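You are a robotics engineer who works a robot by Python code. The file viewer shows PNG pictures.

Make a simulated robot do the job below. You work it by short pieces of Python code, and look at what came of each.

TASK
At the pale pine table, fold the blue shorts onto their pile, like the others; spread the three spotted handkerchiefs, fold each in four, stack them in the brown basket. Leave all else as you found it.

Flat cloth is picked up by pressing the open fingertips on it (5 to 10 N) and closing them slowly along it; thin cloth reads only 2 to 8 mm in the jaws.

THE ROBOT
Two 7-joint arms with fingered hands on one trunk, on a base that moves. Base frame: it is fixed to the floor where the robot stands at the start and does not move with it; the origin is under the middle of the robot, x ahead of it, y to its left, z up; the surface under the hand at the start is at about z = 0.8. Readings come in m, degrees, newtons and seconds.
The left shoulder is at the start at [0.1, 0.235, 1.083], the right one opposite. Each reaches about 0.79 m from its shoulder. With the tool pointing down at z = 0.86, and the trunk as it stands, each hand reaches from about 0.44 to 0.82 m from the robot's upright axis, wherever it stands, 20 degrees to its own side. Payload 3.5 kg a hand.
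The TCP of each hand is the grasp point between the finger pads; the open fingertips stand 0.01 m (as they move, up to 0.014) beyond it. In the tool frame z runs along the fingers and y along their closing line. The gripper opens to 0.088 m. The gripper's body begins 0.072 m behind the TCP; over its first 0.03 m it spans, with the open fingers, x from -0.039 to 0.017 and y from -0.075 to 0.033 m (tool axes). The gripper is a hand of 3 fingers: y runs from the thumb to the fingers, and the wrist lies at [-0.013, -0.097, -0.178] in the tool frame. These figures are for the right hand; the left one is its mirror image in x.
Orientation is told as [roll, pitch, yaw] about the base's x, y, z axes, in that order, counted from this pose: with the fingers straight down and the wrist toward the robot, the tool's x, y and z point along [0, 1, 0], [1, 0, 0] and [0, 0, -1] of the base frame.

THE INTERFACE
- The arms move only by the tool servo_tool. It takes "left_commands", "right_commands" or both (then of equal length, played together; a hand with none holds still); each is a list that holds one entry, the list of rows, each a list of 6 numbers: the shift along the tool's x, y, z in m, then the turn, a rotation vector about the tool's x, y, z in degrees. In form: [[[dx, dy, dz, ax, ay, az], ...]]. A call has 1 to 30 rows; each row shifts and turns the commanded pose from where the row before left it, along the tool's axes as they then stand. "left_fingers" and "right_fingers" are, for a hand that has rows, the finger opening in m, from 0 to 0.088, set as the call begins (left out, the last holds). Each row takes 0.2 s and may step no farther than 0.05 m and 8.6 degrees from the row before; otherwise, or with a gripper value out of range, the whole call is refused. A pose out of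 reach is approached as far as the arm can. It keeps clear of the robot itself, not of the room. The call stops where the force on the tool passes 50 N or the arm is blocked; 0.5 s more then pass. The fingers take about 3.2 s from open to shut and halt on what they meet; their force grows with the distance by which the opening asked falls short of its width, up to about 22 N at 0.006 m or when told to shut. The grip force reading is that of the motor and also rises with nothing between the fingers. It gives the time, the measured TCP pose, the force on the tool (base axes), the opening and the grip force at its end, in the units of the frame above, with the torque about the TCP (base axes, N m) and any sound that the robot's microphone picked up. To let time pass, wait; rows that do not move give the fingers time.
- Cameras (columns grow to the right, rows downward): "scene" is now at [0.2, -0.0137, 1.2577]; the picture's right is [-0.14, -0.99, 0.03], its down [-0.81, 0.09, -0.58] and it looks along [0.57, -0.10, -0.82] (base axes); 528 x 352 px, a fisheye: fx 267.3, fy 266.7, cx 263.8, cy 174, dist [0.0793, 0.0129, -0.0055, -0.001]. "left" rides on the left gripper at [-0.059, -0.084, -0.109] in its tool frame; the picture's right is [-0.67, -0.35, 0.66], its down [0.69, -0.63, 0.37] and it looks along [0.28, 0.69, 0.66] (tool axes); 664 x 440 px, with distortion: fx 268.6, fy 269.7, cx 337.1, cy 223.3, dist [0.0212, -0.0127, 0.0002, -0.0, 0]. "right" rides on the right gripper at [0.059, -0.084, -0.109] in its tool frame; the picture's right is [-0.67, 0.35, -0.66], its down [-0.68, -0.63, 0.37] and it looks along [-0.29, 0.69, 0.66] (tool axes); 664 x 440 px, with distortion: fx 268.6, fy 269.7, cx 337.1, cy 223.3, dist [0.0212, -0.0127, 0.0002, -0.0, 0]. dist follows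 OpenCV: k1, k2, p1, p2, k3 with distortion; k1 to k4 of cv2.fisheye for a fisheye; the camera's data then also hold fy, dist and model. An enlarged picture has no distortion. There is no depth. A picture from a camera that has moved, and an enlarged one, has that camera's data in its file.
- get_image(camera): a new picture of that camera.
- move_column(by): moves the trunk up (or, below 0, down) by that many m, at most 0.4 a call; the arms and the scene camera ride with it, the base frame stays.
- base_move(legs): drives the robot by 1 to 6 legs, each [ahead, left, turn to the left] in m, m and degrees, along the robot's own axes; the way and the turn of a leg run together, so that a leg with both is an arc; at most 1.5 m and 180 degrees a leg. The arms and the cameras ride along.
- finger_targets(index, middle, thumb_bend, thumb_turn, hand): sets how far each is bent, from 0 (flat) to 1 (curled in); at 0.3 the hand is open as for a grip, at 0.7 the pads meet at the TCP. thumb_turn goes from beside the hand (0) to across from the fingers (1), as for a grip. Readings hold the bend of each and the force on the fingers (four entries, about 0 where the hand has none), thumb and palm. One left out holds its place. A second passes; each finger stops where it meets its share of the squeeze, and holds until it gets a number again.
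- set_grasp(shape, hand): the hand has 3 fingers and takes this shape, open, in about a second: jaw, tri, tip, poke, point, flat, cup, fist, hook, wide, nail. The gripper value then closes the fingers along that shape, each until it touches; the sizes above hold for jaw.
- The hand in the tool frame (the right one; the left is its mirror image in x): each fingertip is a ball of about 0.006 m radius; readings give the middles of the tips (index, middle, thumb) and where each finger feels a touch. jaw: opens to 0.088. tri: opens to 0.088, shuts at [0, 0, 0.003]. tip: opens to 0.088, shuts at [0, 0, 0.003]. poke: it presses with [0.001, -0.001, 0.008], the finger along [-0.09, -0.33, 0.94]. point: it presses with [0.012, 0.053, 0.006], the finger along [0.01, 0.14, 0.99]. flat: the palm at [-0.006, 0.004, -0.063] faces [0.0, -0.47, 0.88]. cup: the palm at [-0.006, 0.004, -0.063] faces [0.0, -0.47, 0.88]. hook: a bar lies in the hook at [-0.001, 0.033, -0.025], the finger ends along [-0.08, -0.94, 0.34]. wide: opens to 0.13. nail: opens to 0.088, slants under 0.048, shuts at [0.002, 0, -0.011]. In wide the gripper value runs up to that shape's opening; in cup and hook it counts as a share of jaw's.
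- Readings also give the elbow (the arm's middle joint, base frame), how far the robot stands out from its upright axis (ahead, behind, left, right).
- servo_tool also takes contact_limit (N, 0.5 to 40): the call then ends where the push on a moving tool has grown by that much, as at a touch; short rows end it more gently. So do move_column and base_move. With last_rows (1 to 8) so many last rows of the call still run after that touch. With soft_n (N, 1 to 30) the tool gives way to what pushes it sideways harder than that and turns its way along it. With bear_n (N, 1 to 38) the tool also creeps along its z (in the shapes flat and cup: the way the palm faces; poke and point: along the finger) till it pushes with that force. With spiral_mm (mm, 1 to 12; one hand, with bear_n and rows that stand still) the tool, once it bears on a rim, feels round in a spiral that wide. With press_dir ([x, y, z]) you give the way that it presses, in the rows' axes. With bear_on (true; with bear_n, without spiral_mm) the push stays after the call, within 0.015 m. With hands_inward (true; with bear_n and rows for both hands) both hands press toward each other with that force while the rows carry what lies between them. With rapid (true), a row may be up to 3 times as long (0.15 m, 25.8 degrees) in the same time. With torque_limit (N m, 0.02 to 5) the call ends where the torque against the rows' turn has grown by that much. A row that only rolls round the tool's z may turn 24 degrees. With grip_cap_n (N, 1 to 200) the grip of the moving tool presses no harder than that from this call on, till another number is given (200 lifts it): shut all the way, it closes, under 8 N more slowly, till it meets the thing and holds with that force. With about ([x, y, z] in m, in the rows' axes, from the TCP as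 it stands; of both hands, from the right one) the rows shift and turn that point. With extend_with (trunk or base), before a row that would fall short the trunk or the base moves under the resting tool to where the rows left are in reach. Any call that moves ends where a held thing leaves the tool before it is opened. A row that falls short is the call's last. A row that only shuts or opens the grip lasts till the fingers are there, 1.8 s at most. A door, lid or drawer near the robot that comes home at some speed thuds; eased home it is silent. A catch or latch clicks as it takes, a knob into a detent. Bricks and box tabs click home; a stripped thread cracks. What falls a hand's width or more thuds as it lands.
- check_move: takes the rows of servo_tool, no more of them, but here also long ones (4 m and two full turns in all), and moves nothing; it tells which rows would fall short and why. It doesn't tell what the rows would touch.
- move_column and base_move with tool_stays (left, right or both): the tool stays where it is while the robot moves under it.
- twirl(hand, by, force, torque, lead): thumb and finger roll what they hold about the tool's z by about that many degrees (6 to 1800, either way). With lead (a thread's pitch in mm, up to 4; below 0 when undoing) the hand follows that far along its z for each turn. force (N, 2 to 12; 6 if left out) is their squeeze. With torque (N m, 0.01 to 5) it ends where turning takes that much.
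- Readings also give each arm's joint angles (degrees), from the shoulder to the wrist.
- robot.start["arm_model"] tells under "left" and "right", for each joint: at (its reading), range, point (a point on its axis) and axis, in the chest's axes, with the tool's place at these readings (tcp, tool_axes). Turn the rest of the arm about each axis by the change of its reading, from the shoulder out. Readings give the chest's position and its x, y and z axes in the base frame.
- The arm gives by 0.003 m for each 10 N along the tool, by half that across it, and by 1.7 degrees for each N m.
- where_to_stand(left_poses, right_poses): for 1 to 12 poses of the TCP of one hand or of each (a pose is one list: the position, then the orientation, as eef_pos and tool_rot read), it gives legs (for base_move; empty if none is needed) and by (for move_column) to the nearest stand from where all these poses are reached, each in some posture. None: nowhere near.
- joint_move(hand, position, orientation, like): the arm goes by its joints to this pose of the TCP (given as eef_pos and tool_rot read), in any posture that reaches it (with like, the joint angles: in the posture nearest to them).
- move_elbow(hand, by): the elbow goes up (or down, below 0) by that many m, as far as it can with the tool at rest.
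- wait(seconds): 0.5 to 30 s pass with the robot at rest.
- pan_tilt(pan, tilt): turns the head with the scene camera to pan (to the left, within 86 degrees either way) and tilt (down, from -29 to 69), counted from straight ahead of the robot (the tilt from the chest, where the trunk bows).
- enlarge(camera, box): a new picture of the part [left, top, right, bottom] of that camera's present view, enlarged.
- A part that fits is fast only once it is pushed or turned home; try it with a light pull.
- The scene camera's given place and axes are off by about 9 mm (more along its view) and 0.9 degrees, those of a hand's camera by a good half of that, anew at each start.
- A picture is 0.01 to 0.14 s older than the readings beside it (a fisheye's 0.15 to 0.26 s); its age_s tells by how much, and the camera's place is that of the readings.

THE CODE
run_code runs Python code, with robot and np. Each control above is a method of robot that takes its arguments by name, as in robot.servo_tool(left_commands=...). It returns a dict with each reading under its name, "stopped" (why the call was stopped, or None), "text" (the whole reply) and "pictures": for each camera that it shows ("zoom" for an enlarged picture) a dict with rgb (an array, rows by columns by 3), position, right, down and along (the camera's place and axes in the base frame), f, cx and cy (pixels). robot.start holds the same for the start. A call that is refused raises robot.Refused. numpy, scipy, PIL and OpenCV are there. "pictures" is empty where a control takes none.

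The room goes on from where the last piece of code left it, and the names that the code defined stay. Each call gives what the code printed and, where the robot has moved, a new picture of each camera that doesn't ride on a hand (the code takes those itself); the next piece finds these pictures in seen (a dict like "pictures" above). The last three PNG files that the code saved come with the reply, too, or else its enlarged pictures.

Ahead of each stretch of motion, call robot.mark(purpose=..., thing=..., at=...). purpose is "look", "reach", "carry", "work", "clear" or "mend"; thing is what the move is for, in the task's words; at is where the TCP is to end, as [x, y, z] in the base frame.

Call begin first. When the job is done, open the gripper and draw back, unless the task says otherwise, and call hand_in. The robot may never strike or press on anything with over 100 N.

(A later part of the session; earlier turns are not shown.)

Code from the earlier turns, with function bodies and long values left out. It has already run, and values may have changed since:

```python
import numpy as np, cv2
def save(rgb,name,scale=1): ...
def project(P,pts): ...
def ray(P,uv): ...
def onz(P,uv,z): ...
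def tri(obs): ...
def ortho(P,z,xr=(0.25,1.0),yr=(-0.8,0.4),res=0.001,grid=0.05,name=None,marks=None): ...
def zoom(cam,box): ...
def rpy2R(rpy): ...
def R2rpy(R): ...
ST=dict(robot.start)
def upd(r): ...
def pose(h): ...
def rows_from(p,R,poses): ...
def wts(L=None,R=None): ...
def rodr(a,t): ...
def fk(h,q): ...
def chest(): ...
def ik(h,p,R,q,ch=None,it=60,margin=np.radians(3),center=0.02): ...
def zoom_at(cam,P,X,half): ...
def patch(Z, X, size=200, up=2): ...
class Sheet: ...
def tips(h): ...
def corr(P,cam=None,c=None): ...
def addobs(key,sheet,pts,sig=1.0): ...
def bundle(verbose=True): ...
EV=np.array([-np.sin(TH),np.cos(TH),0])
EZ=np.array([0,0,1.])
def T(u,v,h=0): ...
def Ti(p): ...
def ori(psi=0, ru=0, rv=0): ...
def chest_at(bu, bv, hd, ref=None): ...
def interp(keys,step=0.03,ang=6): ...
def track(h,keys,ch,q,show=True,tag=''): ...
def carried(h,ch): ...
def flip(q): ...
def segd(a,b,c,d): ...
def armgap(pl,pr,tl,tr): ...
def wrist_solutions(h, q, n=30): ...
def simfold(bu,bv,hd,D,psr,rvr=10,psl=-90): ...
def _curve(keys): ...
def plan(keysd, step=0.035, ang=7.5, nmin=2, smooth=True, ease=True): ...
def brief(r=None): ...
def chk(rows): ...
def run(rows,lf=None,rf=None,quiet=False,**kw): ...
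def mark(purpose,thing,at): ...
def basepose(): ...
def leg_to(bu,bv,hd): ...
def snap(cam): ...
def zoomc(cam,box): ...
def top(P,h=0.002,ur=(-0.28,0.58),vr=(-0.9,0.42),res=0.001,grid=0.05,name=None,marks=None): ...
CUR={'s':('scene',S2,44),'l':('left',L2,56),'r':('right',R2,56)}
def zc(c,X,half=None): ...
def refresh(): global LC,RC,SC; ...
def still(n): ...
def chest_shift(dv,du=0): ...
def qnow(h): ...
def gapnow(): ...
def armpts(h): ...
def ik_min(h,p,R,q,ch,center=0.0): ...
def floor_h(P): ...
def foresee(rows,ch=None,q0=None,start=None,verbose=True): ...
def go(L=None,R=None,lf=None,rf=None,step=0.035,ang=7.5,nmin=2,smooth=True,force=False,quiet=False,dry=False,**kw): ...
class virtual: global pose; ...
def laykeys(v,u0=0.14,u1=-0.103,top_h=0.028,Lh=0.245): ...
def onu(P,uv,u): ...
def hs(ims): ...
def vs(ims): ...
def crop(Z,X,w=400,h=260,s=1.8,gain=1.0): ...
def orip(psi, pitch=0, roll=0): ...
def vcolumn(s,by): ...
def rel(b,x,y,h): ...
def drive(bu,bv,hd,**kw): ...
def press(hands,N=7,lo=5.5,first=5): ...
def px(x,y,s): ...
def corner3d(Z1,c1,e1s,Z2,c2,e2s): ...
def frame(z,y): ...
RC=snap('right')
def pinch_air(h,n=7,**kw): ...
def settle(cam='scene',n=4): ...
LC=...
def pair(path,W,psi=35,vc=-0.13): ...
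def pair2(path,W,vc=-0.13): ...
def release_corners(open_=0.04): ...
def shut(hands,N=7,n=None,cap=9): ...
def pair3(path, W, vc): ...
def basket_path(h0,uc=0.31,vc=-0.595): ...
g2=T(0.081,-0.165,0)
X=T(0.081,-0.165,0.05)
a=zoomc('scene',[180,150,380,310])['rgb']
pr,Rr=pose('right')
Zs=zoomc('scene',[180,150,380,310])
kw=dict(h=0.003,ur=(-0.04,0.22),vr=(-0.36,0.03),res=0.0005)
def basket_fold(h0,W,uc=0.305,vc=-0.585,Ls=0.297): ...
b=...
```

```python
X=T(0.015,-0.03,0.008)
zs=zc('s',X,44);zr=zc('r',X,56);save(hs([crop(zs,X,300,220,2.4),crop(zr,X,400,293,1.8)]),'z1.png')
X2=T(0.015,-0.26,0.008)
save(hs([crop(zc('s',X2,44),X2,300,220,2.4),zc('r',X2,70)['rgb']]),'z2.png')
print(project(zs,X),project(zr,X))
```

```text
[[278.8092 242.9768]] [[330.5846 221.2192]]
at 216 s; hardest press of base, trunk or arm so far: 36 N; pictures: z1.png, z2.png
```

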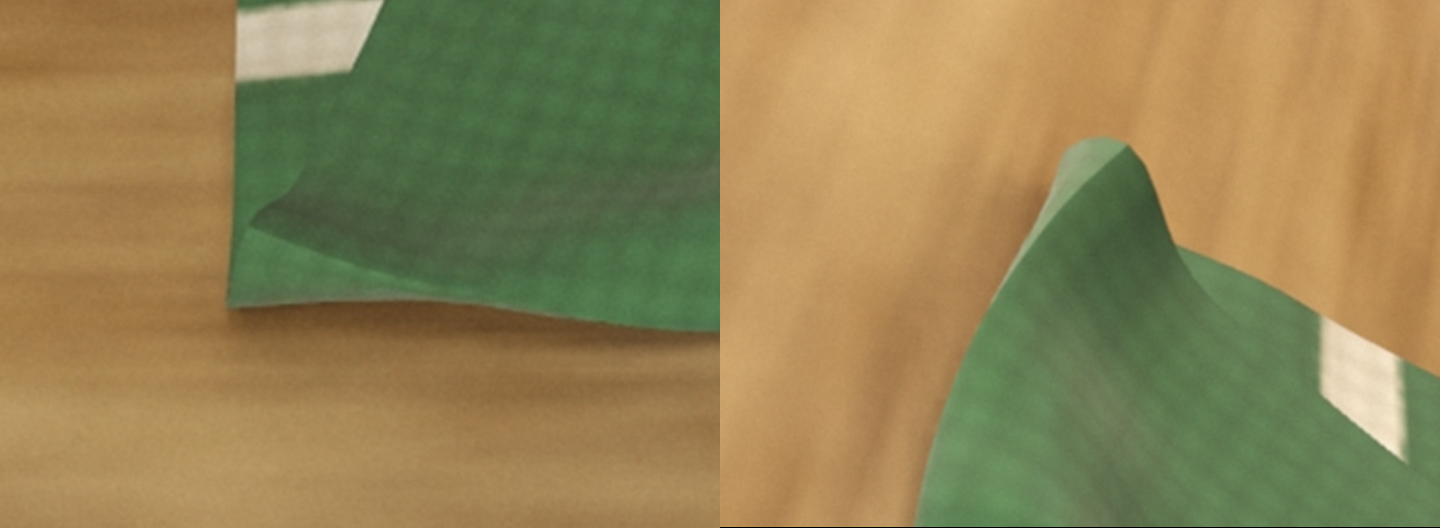

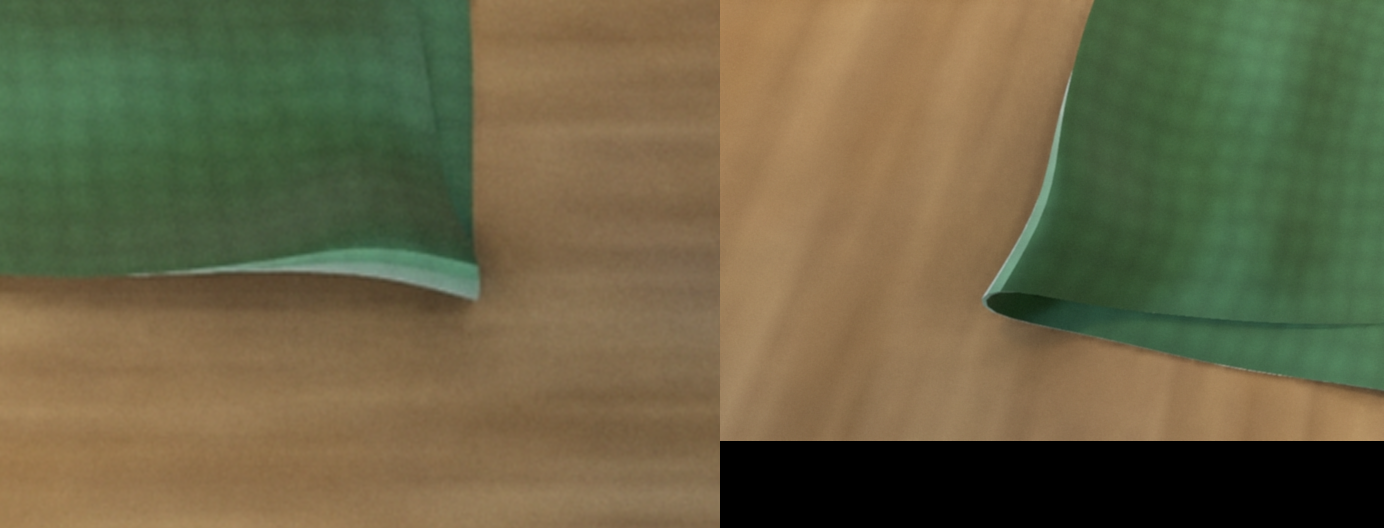

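```python
def uncrop(Z,X,w,h,s,x,y): return project(Z,X)[0]-[w/2,h/2]+np.array([x,y])/s
XP,res=tri([(zs,uncrop(zs,X,300,220,2.4,250,226)),(zr,uncrop(zr,X,400,293,1.8,1128-720,145))]);print(Ti(XP),res)
up,vp,_=Ti(XP)
gP=T(up+0.003,vp-0.017,0);oP=orip(3,1)
kR=[(T(0.045,-0.10,0.10),orip(25,2)),(gP+0.05*EZ,oP),(gP+0.014*EZ,oP)]
kL=[(T(0.06,0.19,0.16),orip(-35,25)),(T(0.03,0.22,0.16),orip(-50,38)),(T(0.03,0.22,0.16),orip(-55,42))]
if go(L=kL,R=kR,dry=True):
    mark('reach','green handkerchief',gP+0.012*EZ);go(L=kL,R=kR,rf=0.026,lf=0.045,step=0.03,quiet=True)
    press(['right'],N=5,lo=3.5,first=4);RC=snap('right');CUR['r']=('right',RC,56);a=zc('r',gP,90)['rgb']
    shut(['right'],N=5,cap=9);refresh();save(hs([a,zc('r',gP,90)['rgb']]),'z1.png');save(hs([LC['rgb'],zc('s',gP,60)['rgb']]),'z2.png')
```

```text
[ 0.0151 -0.0143  0.0188] [array([-0. , -0.1]), array([-0.2,  0. ])]
foresee {'left': {'arm': 0.21, 'cam': 0.185, 'err': np.float64(0.0), 'q': [12, 77, 6, 97, 161, -57, -56], 'elb': [-0.35, 0.4, 0.2]}, 'right': {'arm': 0.19, 'cam': 0.122, 'err': np.float64(0.0), 'q': [113, 18, -102, 93, 80, -81, 133], 'elb': [-0.09, -0.3, 0.32]}} gap 0.181
12 rows: every row is in reach
pressed [('right', 4.2, 0.0116)]
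right grip 8.9 F [-3.2, 0.1, 5.1] tip gap 0.0116 [0.0126 0.0142] [[0.0038, 0.003, 0.0045], [-0.0096, 0.004, 0.0049], [-0.0021, -0.0081, 0.0046]] None
at 225 s; hardest press of base, trunk or arm so far: 36 N; pictures: scene, z1.png, z2.png
```

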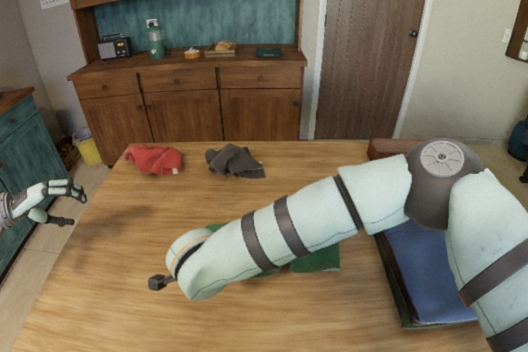

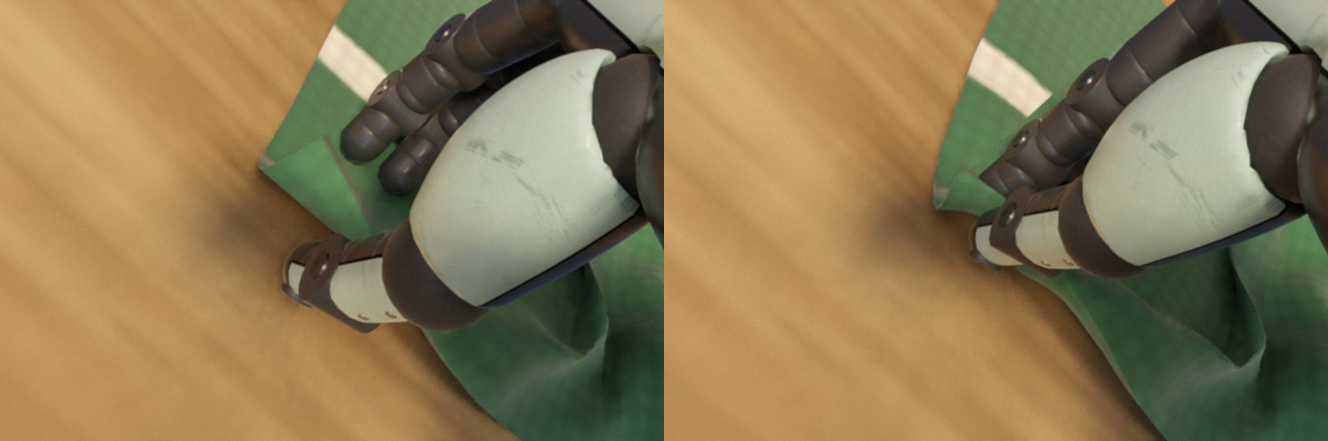

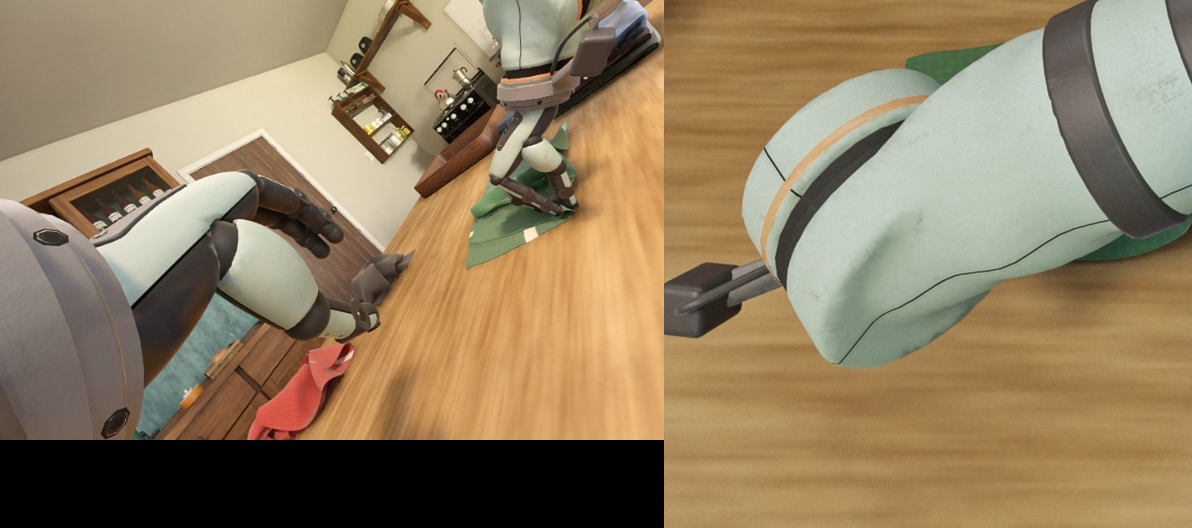

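```python
kR=[(T(0.045,-0.04,0.12),orip(10,12)),(T(0.09,-0.08,0.27),orip(20,32)),(T(0.11,-0.13,0.37),orip(25,45))]
kL=[(T(0.03,0.2,0.17),orip(-52,44)),(T(0.03,0.15,0.185),orip(-48,47)),(T(0.03,0.10,0.2),orip(-45,50))]
if go(L=kL,R=kR,step=0.025,dry=True):
    mark('work','green handkerchief',kR[-1][0]);go(L=kL,R=kR,step=0.025)
    r=upd(robot.wait(seconds=1.5))
    refresh();Zs=zoomc('scene',[170,30,380,240]);Zl=zc('l',T(0.11,-0.12,0.22),140);save(Zs['rgb'],'z2.png',1.8);save(Zl['rgb'],'z1.png',1.8)
```

```text
foresee {'left': {'arm': 0.211, 'cam': 0.185, 'err': np.float64(0.0), 'q': [19, 85, -7, 123, 141, -8, -53], 'elb': [-0.34, 0.41, 0.24]}, 'right': {'arm': 0.192, 'cam': 0.124, 'err': np.float64(0.0), 'q': [127, 61, -88, 112, 49, -58, 106], 'elb': [-0.16, -0.49, 0.44]}} gap 0.182
19 rows: every row is in reach
l uvh [0.0299 0.1004 0.1998] rpy [ -0.4 -50.  -44.6] F [0.8, 5.8, 0.1] open 0.0426 grip 0.0 ff [0.1, 0.0, 0.0, 0.0, 0.0, 0.0] q [ 16  79  -1 124 118 -14 -30]
r uvh [ 0.1105 -0.1292  0.3691] rpy [ -0.1 -44.8  25.2] F [0.0, 1.1, -1.2] open 0.0 grip 9.0 ff [0.1, 0.0, 0.0, 0.0, 0.1, 0.0] q [126  60 -86 113  50 -59 106]
t 229.1 base [0.0842, -0.1306, -7.5] chest [0.1289, -0.1376, 1.078]
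   left joints allow a turn about the tool's z of : [250.0, 0.0]
   right joints allow a turn about the tool's z of : [60.0, -230.0]
   hardest press of base, trunk or arm so far : 36 N
   stops so far : 2
at 231 s; hardest press of base, trunk or arm so far: 36 N; pictures: scene, z2.png, z1.png
```

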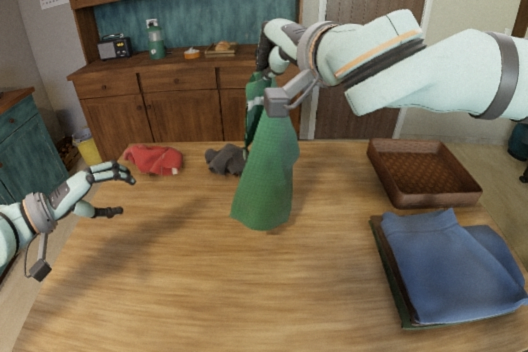

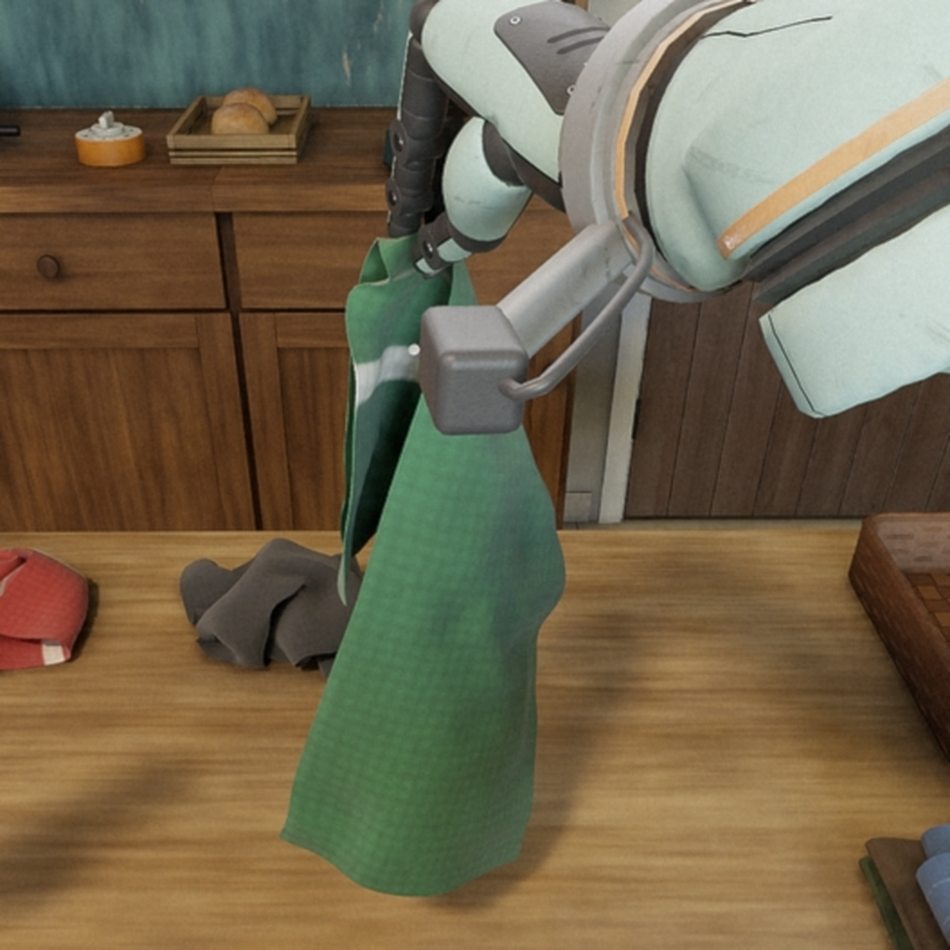

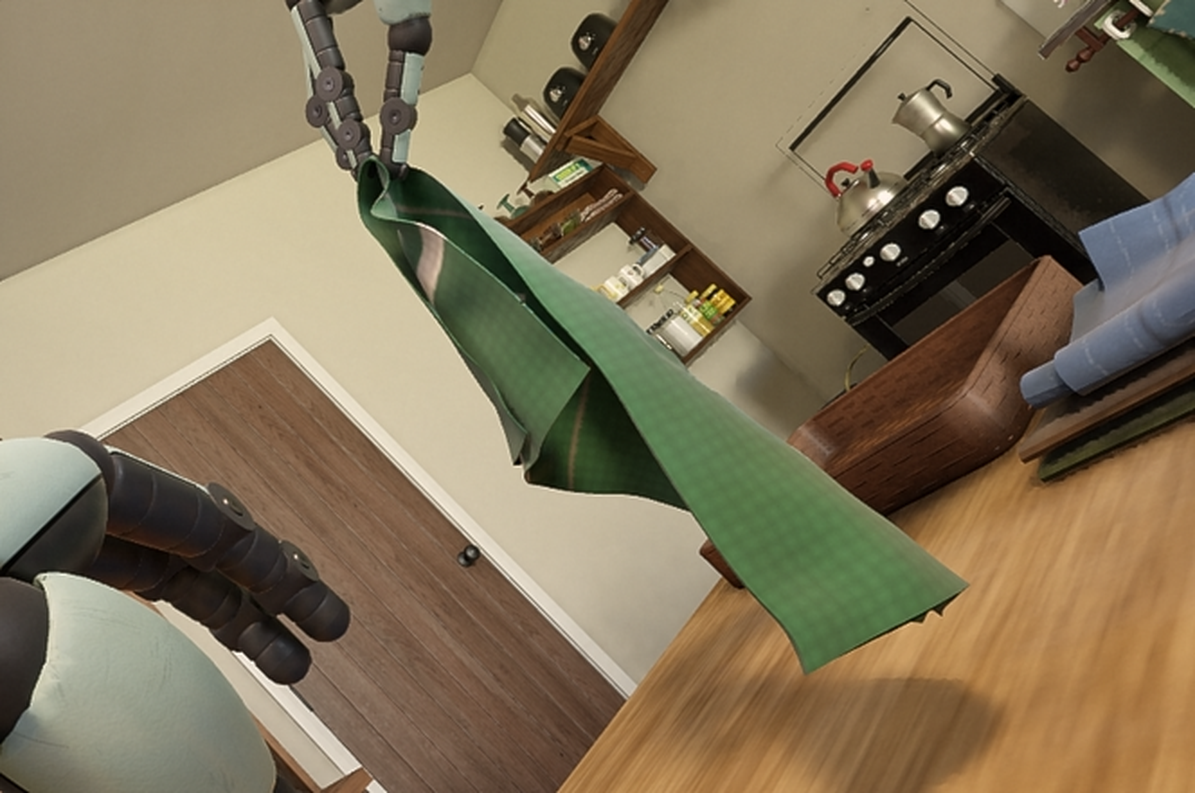

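```python
Xp=T(0.12,-0.10,0.225)
zs=zc('s',Xp,44);zl=zc('l',Xp,56)
save(zs['rgb'],'z2.png',1.8);save(zl['rgb'],'z1.png',1.8)
for a,b in[((345,603),(590,368)),((340,535),(515,463)),((281,835),(969,586)),((420,896),(806,673))]:
    X_,res=tri([(Zs,px(*a,1.8)),(Zl,px(*b,1.8))]);print(Ti(X_),res,np.linalg.norm(X_-pose('right')[0]))
```

```text
[ 0.0864 -0.0986  0.2298] [array([0.5, 0.9]), array([-1.1, -0. ])] 0.14442169403541244
[ 0.1451 -0.0928  0.2254] [array([0.3, 0.5]), array([-0.6, -0. ])] 0.15199319231880853
[ 0.0426 -0.0695  0.1149] [array([ 3. , 23.8]), array([-43.6,  -4.3])] 0.26964641608566614
[ 0.1082 -0.1178  0.0602] [array([-10.5, -27. ]), array([42.5, -0.3])] 0.30888033082748595
at 231 s; hardest press of base, trunk or arm so far: 36 N; pictures: z2.png, z1.png
```

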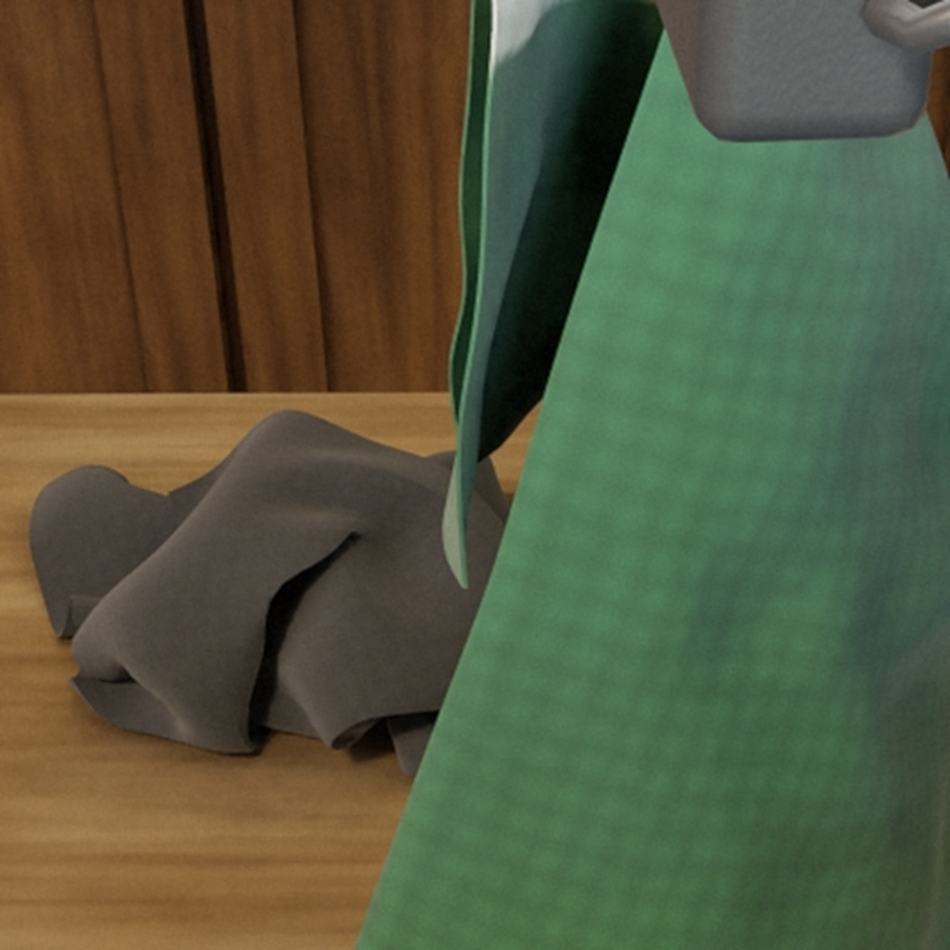

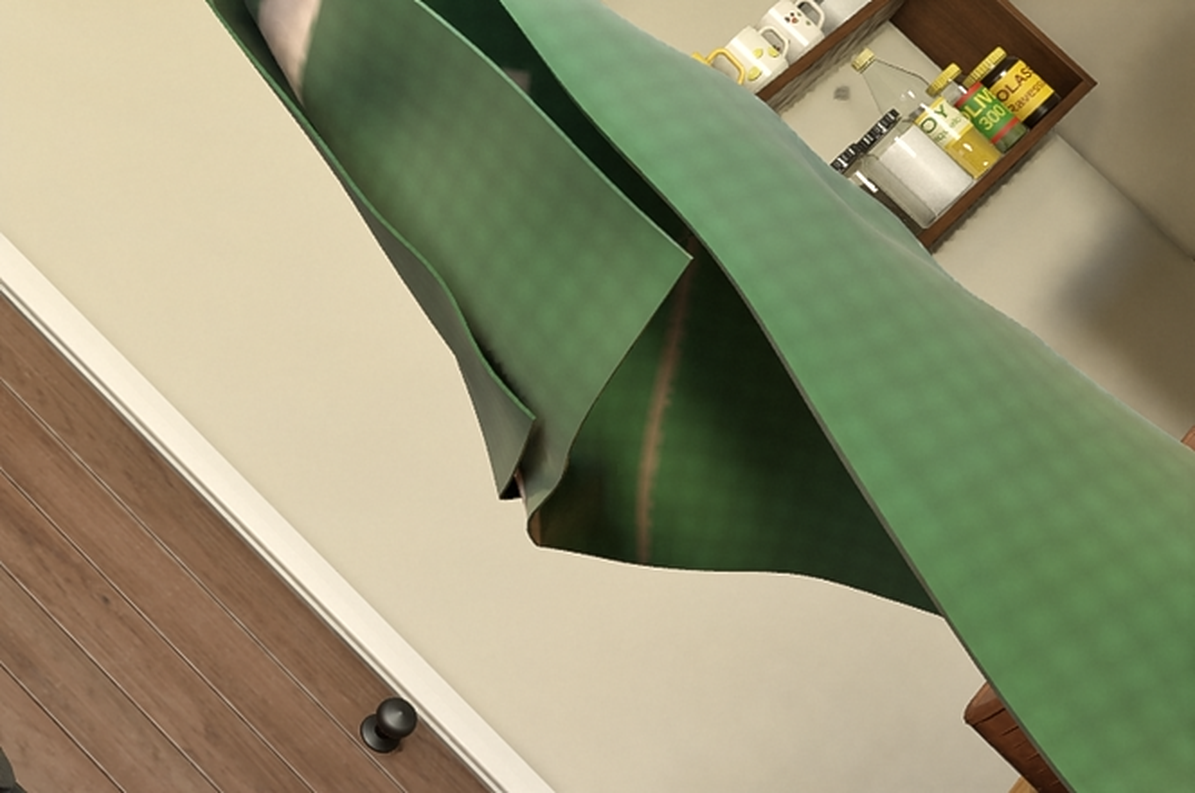

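```python
def curve3d(Z1,pts1,Z2,poly2):
    # for each pixel of view 1 find where its ray meets a polyline of view 2
    poly2=np.array(poly2,float);d=np.vstack([a+(b-a)*np.linspace(0,1,40)[:,None] for a,b in zip(poly2[:-1],poly2[1:])]);out=[]
    for p in pts1:
        r=ray(Z1,p)[0];ts=np.linspace(0.1,1.0,900);P=Z1['position']+ts[:,None]*r;uv=project(Z2,P)
        D=np.linalg.norm(uv[:,None]-d[None],axis=2).min(1);i=D.argmin();out.append((Ti(P[i]),round(float(D[i]),1)))
    return out
f=lambda L,s=1.8:[px(x,y,s) for x,y in L]
print('body edge');[print(x) for x in curve3d(zs,f([(610,200),(545,400),(490,580),(430,750),(365,930)]),zl,f([(500,0),(570,100),(690,235),(760,330),(860,480),(945,615),(1060,790)]))]
print('inner short edge');[print(x) for x in curve3d(zs,f([(488,100),(482,300),(468,480),(466,586)]),zl,f([(420,0),(520,90),(600,180),(692,258)]))]
print('outer edge');[print(x) for x in curve3d(zs,f([(466,150),(460,300),(452,380),(457,425)]),zl,f([(300,110),(360,200),(440,280),(470,350),(535,418)]))]
save(RC['rgb'],'z1.png',1.5)
```

```text
body edge
(array([ 0.0976, -0.1216,  0.2893]), 18.7)
(array([ 0.0908, -0.1117,  0.2601]), 0.9)
(array([ 0.0863, -0.1025,  0.2308]), 0.7)
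(array([ 0.0848, -0.0917,  0.1986]), 1.2)
(array([ 0.0851, -0.0785,  0.1594]), 1.3)
inner short edge
(array([ 0.1006, -0.1047,  0.3034]), 44.1)
(array([ 0.0892, -0.1033,  0.2779]), 1.4)
(array([ 0.0881, -0.0999,  0.2479]), 0.9)
(array([ 0.0864, -0.0988,  0.2296]), 1.2)
outer edge
(array([ 0.1241, -0.0994,  0.2837]), 0.6)
(array([ 0.1237, -0.0972,  0.2581]), 0.3)
(array([ 0.1283, -0.0948,  0.2406]), 0.8)
(array([ 0.1287, -0.0952,  0.2318]), 0.2)
at 231 s; hardest press of base, trunk or arm so far: 36 N; pictures: z1.png
```

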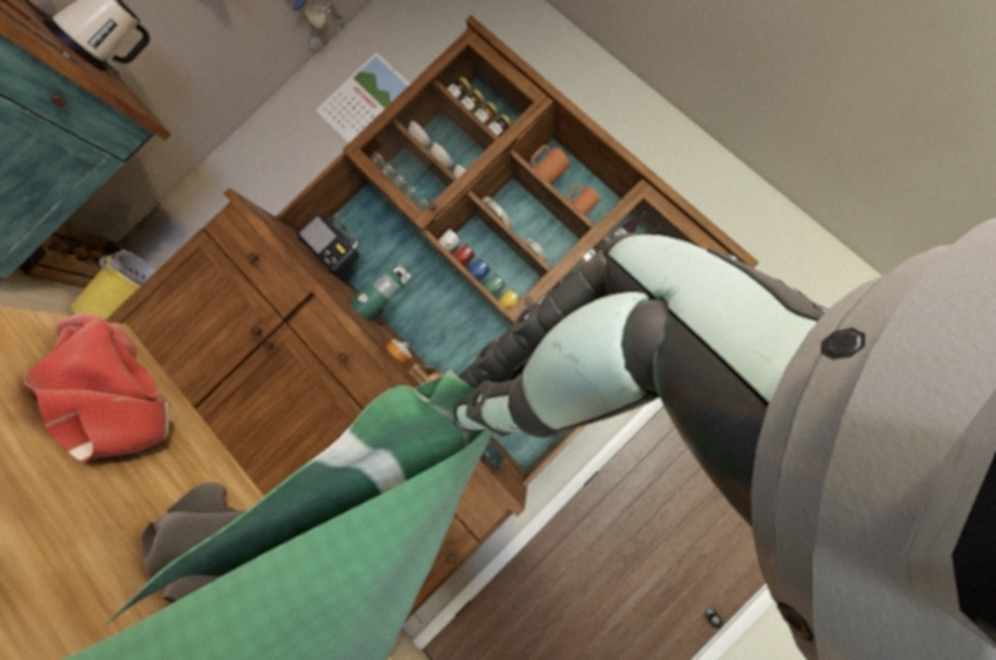

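```python
refresh()
brief()
print(Ti(pose('right')[0]), Ti(pose('left')[0]))
save(SC['rgb'],'s.png',2)
save(LC['rgb'],'l.png',1.5)
save(RC['rgb'],'r.png',1.5)
import inspect
```

```text
l uvh [0.0303 0.1002 0.1999] rpy [ -0.4 -50.  -44.6] F [0.8, 5.6, 0.0] open 0.0426 grip 0.1 ff [0.0, 0.0, 0.0, 0.0, 0.0, 0.0] q [ 16  79  -1 124 118 -14 -30]
r uvh [ 0.1105 -0.1291  0.3689] rpy [ -0.1 -44.7  25.2] F [0.0, 1.1, -1.2] open 0.0 grip 9.3 ff [0.1, 0.0, 0.0, 0.1, 0.0, 0.0] q [126  60 -86 113  50 -59 106]
t 230.7 base [0.0842, -0.1306, -7.5] chest [0.1289, -0.1377, 1.078]
[ 0.1105 -0.1291  0.3689] [0.0303 0.1002 0.1999]
at 231 s; hardest press of base, trunk or arm so far: 36 N; pictures: s.png, l.png, r.png
```

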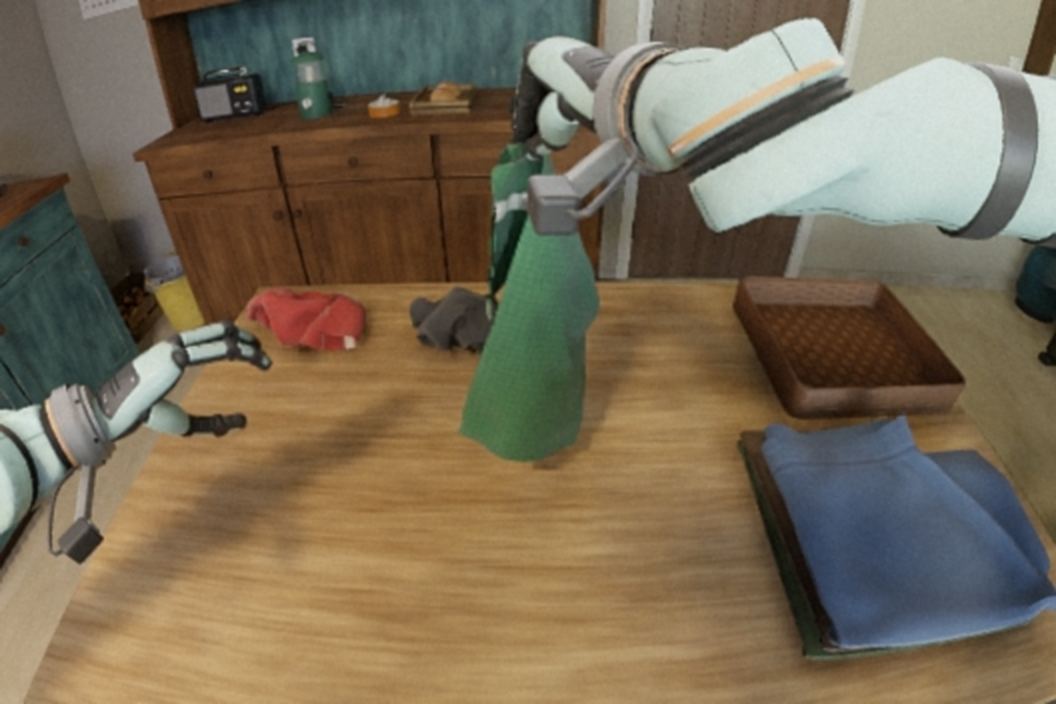

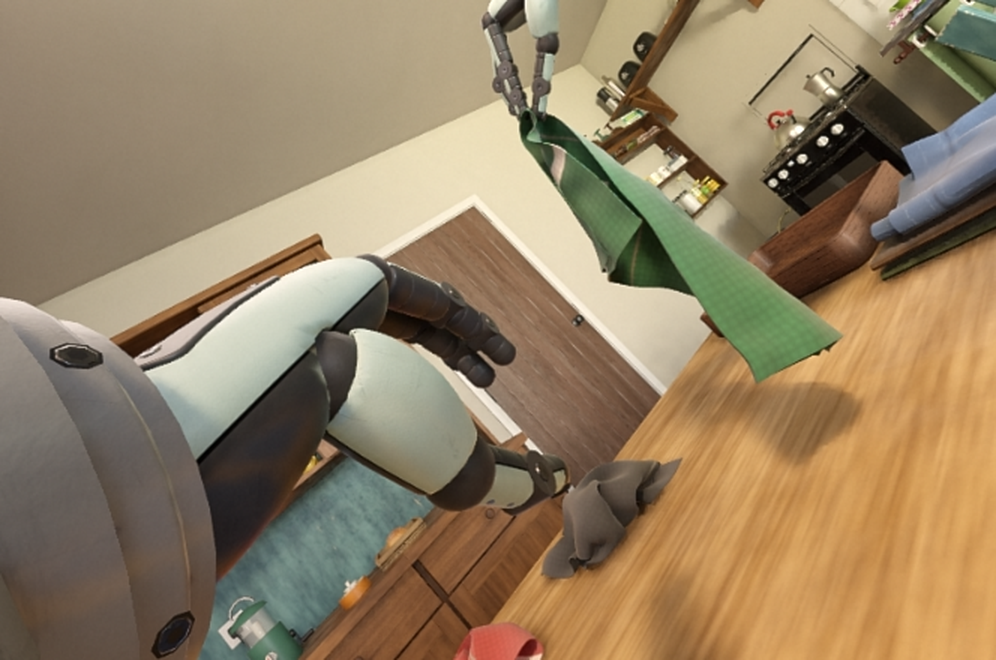

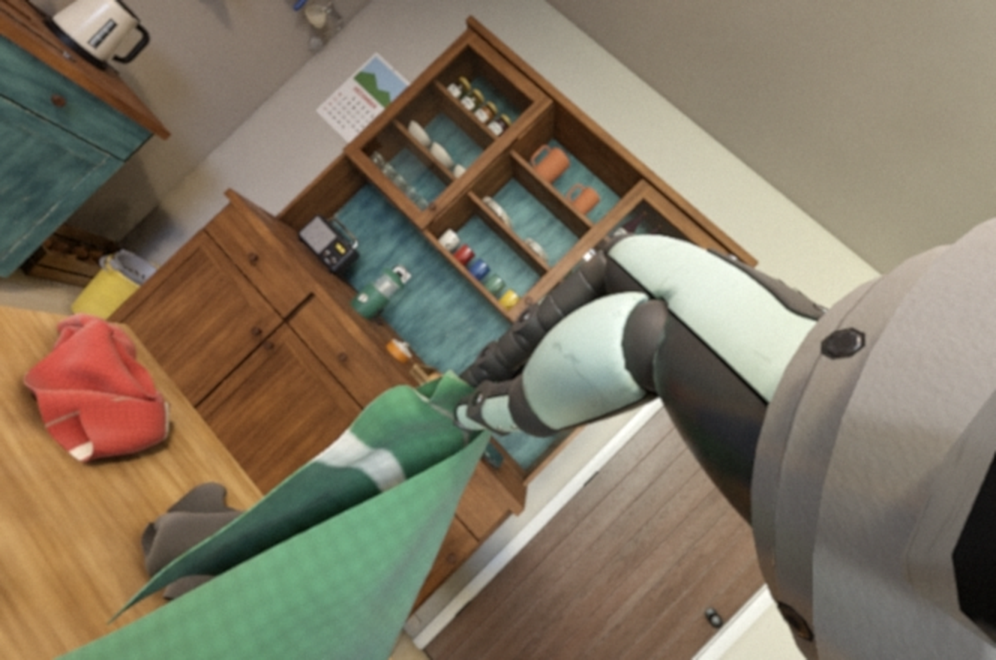

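```python
X=T(0.10,-0.12,0.17)
Z1=zc('s',X,85);Z2=zc('l',X,110)
save(Z1['rgb'],'a.png',1.5);save(Z2['rgb'],'b.png',1.5)
print(Z1['rgb'].shape,Z2['rgb'].shape)
```

```text
(528, 528, 3) (441, 664, 3)
at 231 s; hardest press of base, trunk or arm so far: 36 N; pictures: a.png, b.png
```

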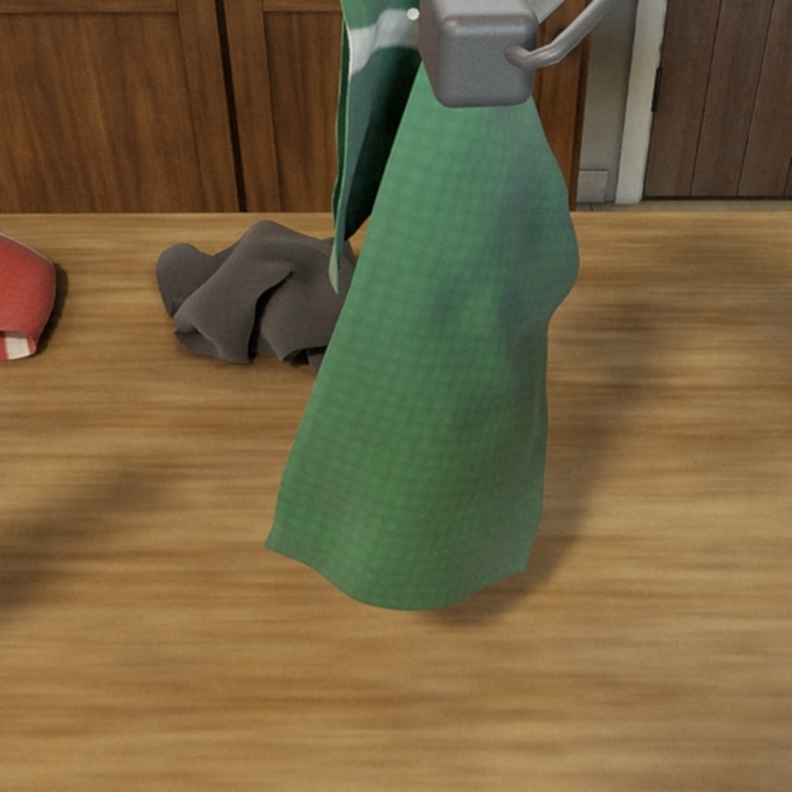

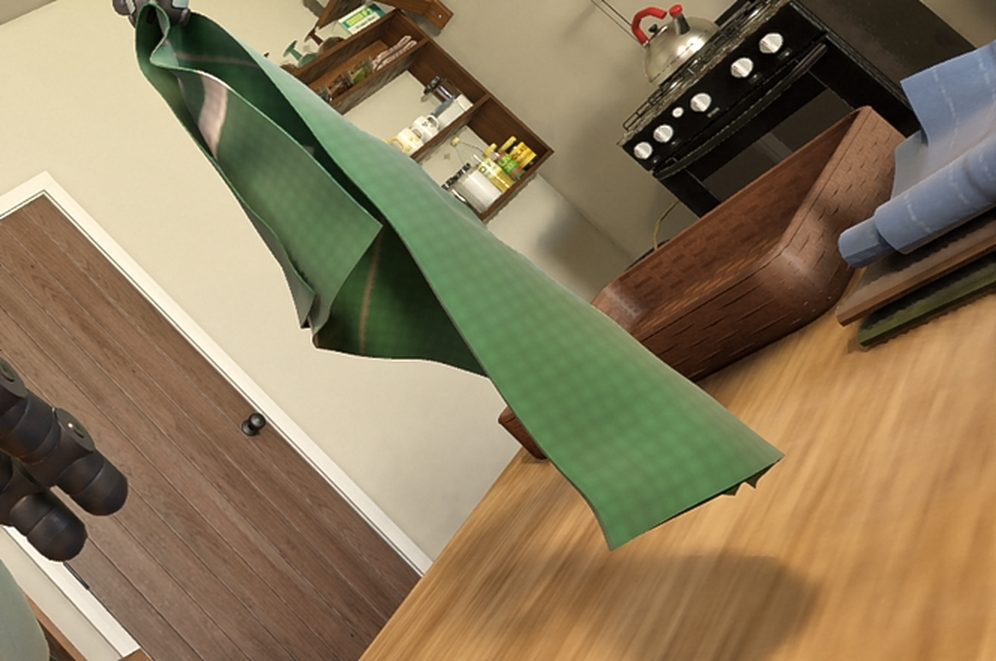

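```python
Q,res=tri([(Z1,px(265,543,1.5)),(Z2,px(610,548,1.5))]);print(Ti(Q),res)
for c1,c2 in [((527,572),(755,487)),((527,572),(735,495))]:
    B,res=tri([(Z1,px(*c1,1.5)),(Z2,px(*c2,1.5))]);print(Ti(B),res)
Za=zc('s',Q-0.04*EV,44);Zb=zc('l',Q-0.03*EV,55);Zc=zc('l',pose('right')[0]-0.03*EZ,45)
save(np.clip(Za['rgb']*1.2,0,255),'a.png',1.5);save(np.clip(Zb['rgb']*1.3,0,255),'b.png',1.5);save(np.clip(Zc['rgb']*1.5,0,255),'c.png',1.5)
print([ (j['range']) for j in robot.start['arm_model']['right']['joints']] if 'joints' in robot.start['arm_model']['right'] else robot.start['arm_model']['right'])
```

```text
[ 0.0838 -0.0606  0.0991] [array([-0.2, -0.8]), array([1.3, 0.1])]
[ 0.1138 -0.1794  0.0449] [array([-0.1, -0.6]), array([0.9, 0. ])]
[ 0.1196 -0.1791  0.043 ] [array([-1.3, -5. ]), array([7.3, 0.3])]
{'at': [33.12, 99.29, -7.93, 131.31, -128.35, 81.04, -148.79], 'range': [[-66.0, 170.0], [-23.0, 147.0], [-147.0, 147.0], [2.0, 144.0], [-164.0, 164.0], [-164.0, 164.0], [-172.0, 172.0]], 'point': [[0.036, -0.1724, 0.0007], [0.0469, -0.2388, 0.0038], [0.0536, -0.3274, 0.0204], [0.0954, -0.5298, 0.0708], [0.1717, -0.4792, 0.0993], [0.294, -0.3324, 0.1349], [0.3364, -0.3324, 0.0998]], 'axis': [[-0.0011, -0.9552, 0.296], [-0.8357, -0.1617, -0.5249], [0.0744, -0.9802, 0.1835], [-0.4237, 0.1355, 0.8956], [0.629, 0.7555, 0.1833], [0.0996, 0.7404, -0.6648], [0.7701, -0.0009, -0.6379]], 'slides': [False, False, False, False, False, False, False], 'tcp': [0.4294, -0.3199, -0.0157], 'tool_axes': [[0.0009, 1.0, -0.0003], [0.9729, -0.0008, 0.2312], [0.2312, -0.0005, -0.9729]]}
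at 231 s; hardest press of base, trunk or arm so far: 36 N; pictures: a.png, b.png, c.png
```

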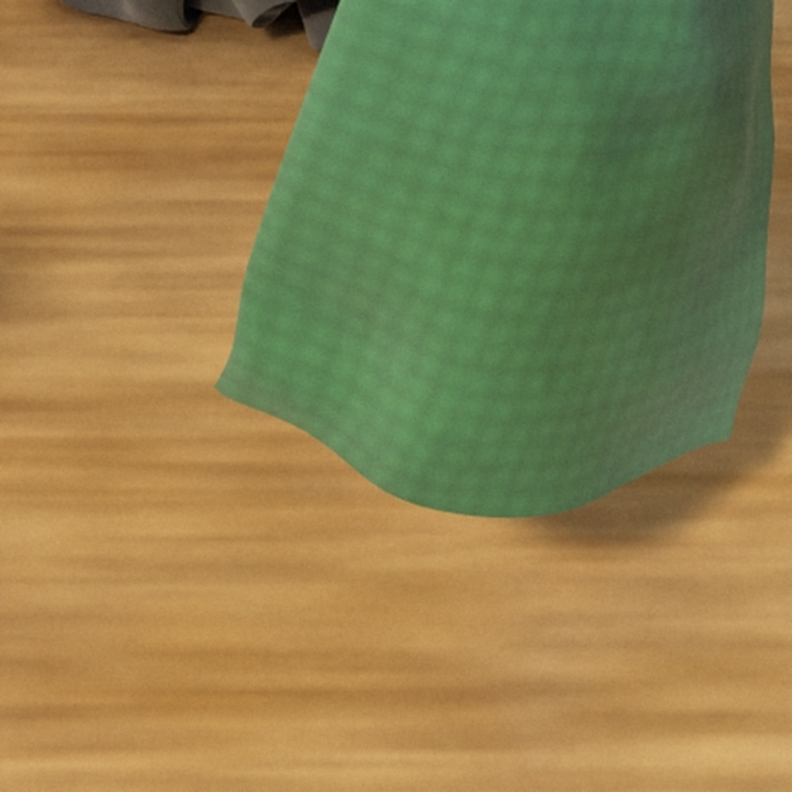

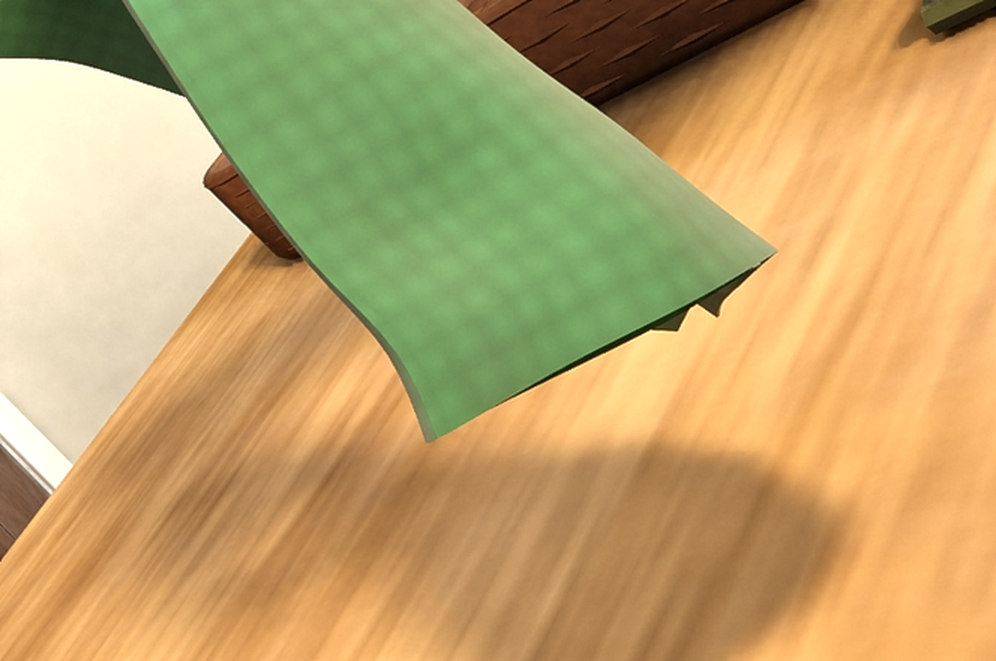

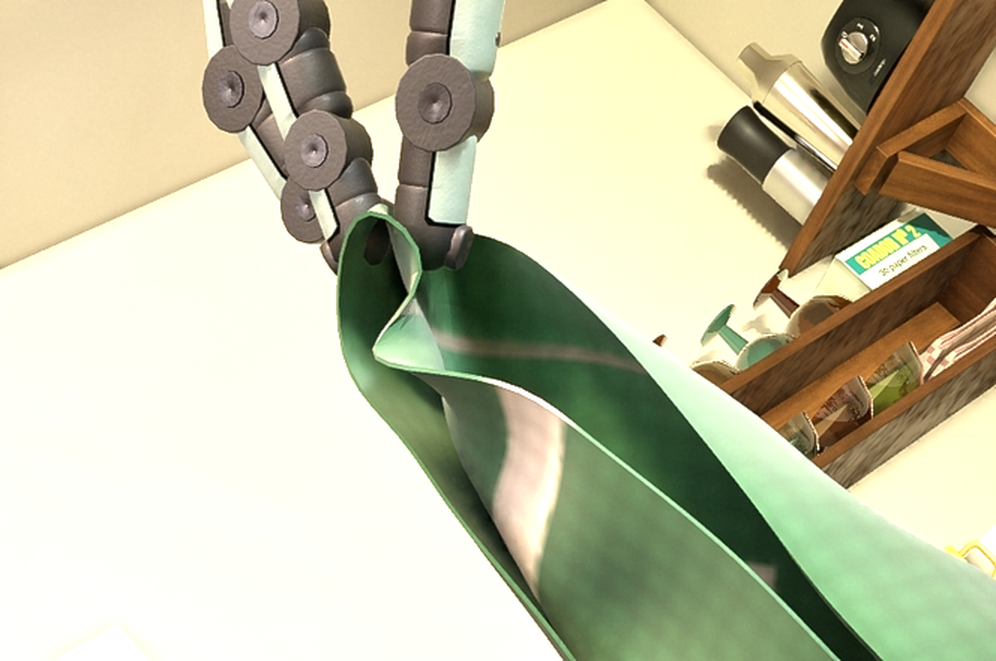

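```python
Q,ds,bis,n=corner3d(Za,px(217,386,1.5),[px(262,240,1.5),px(330,447,1.5)],Zb,px(428,441,1.5),[px(300,258,1.5),px(560,368,1.5)])
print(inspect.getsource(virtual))
```

```text
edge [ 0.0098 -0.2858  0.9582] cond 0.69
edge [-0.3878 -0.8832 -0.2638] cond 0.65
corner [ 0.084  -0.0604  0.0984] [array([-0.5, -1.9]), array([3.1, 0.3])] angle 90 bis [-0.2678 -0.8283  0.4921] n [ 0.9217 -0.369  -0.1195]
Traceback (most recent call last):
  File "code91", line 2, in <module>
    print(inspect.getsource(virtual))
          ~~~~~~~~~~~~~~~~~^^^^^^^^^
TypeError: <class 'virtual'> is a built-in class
at 231 s; hardest press of base, trunk or arm so far: 36 N; pictures: none, as the robot has not moved
```

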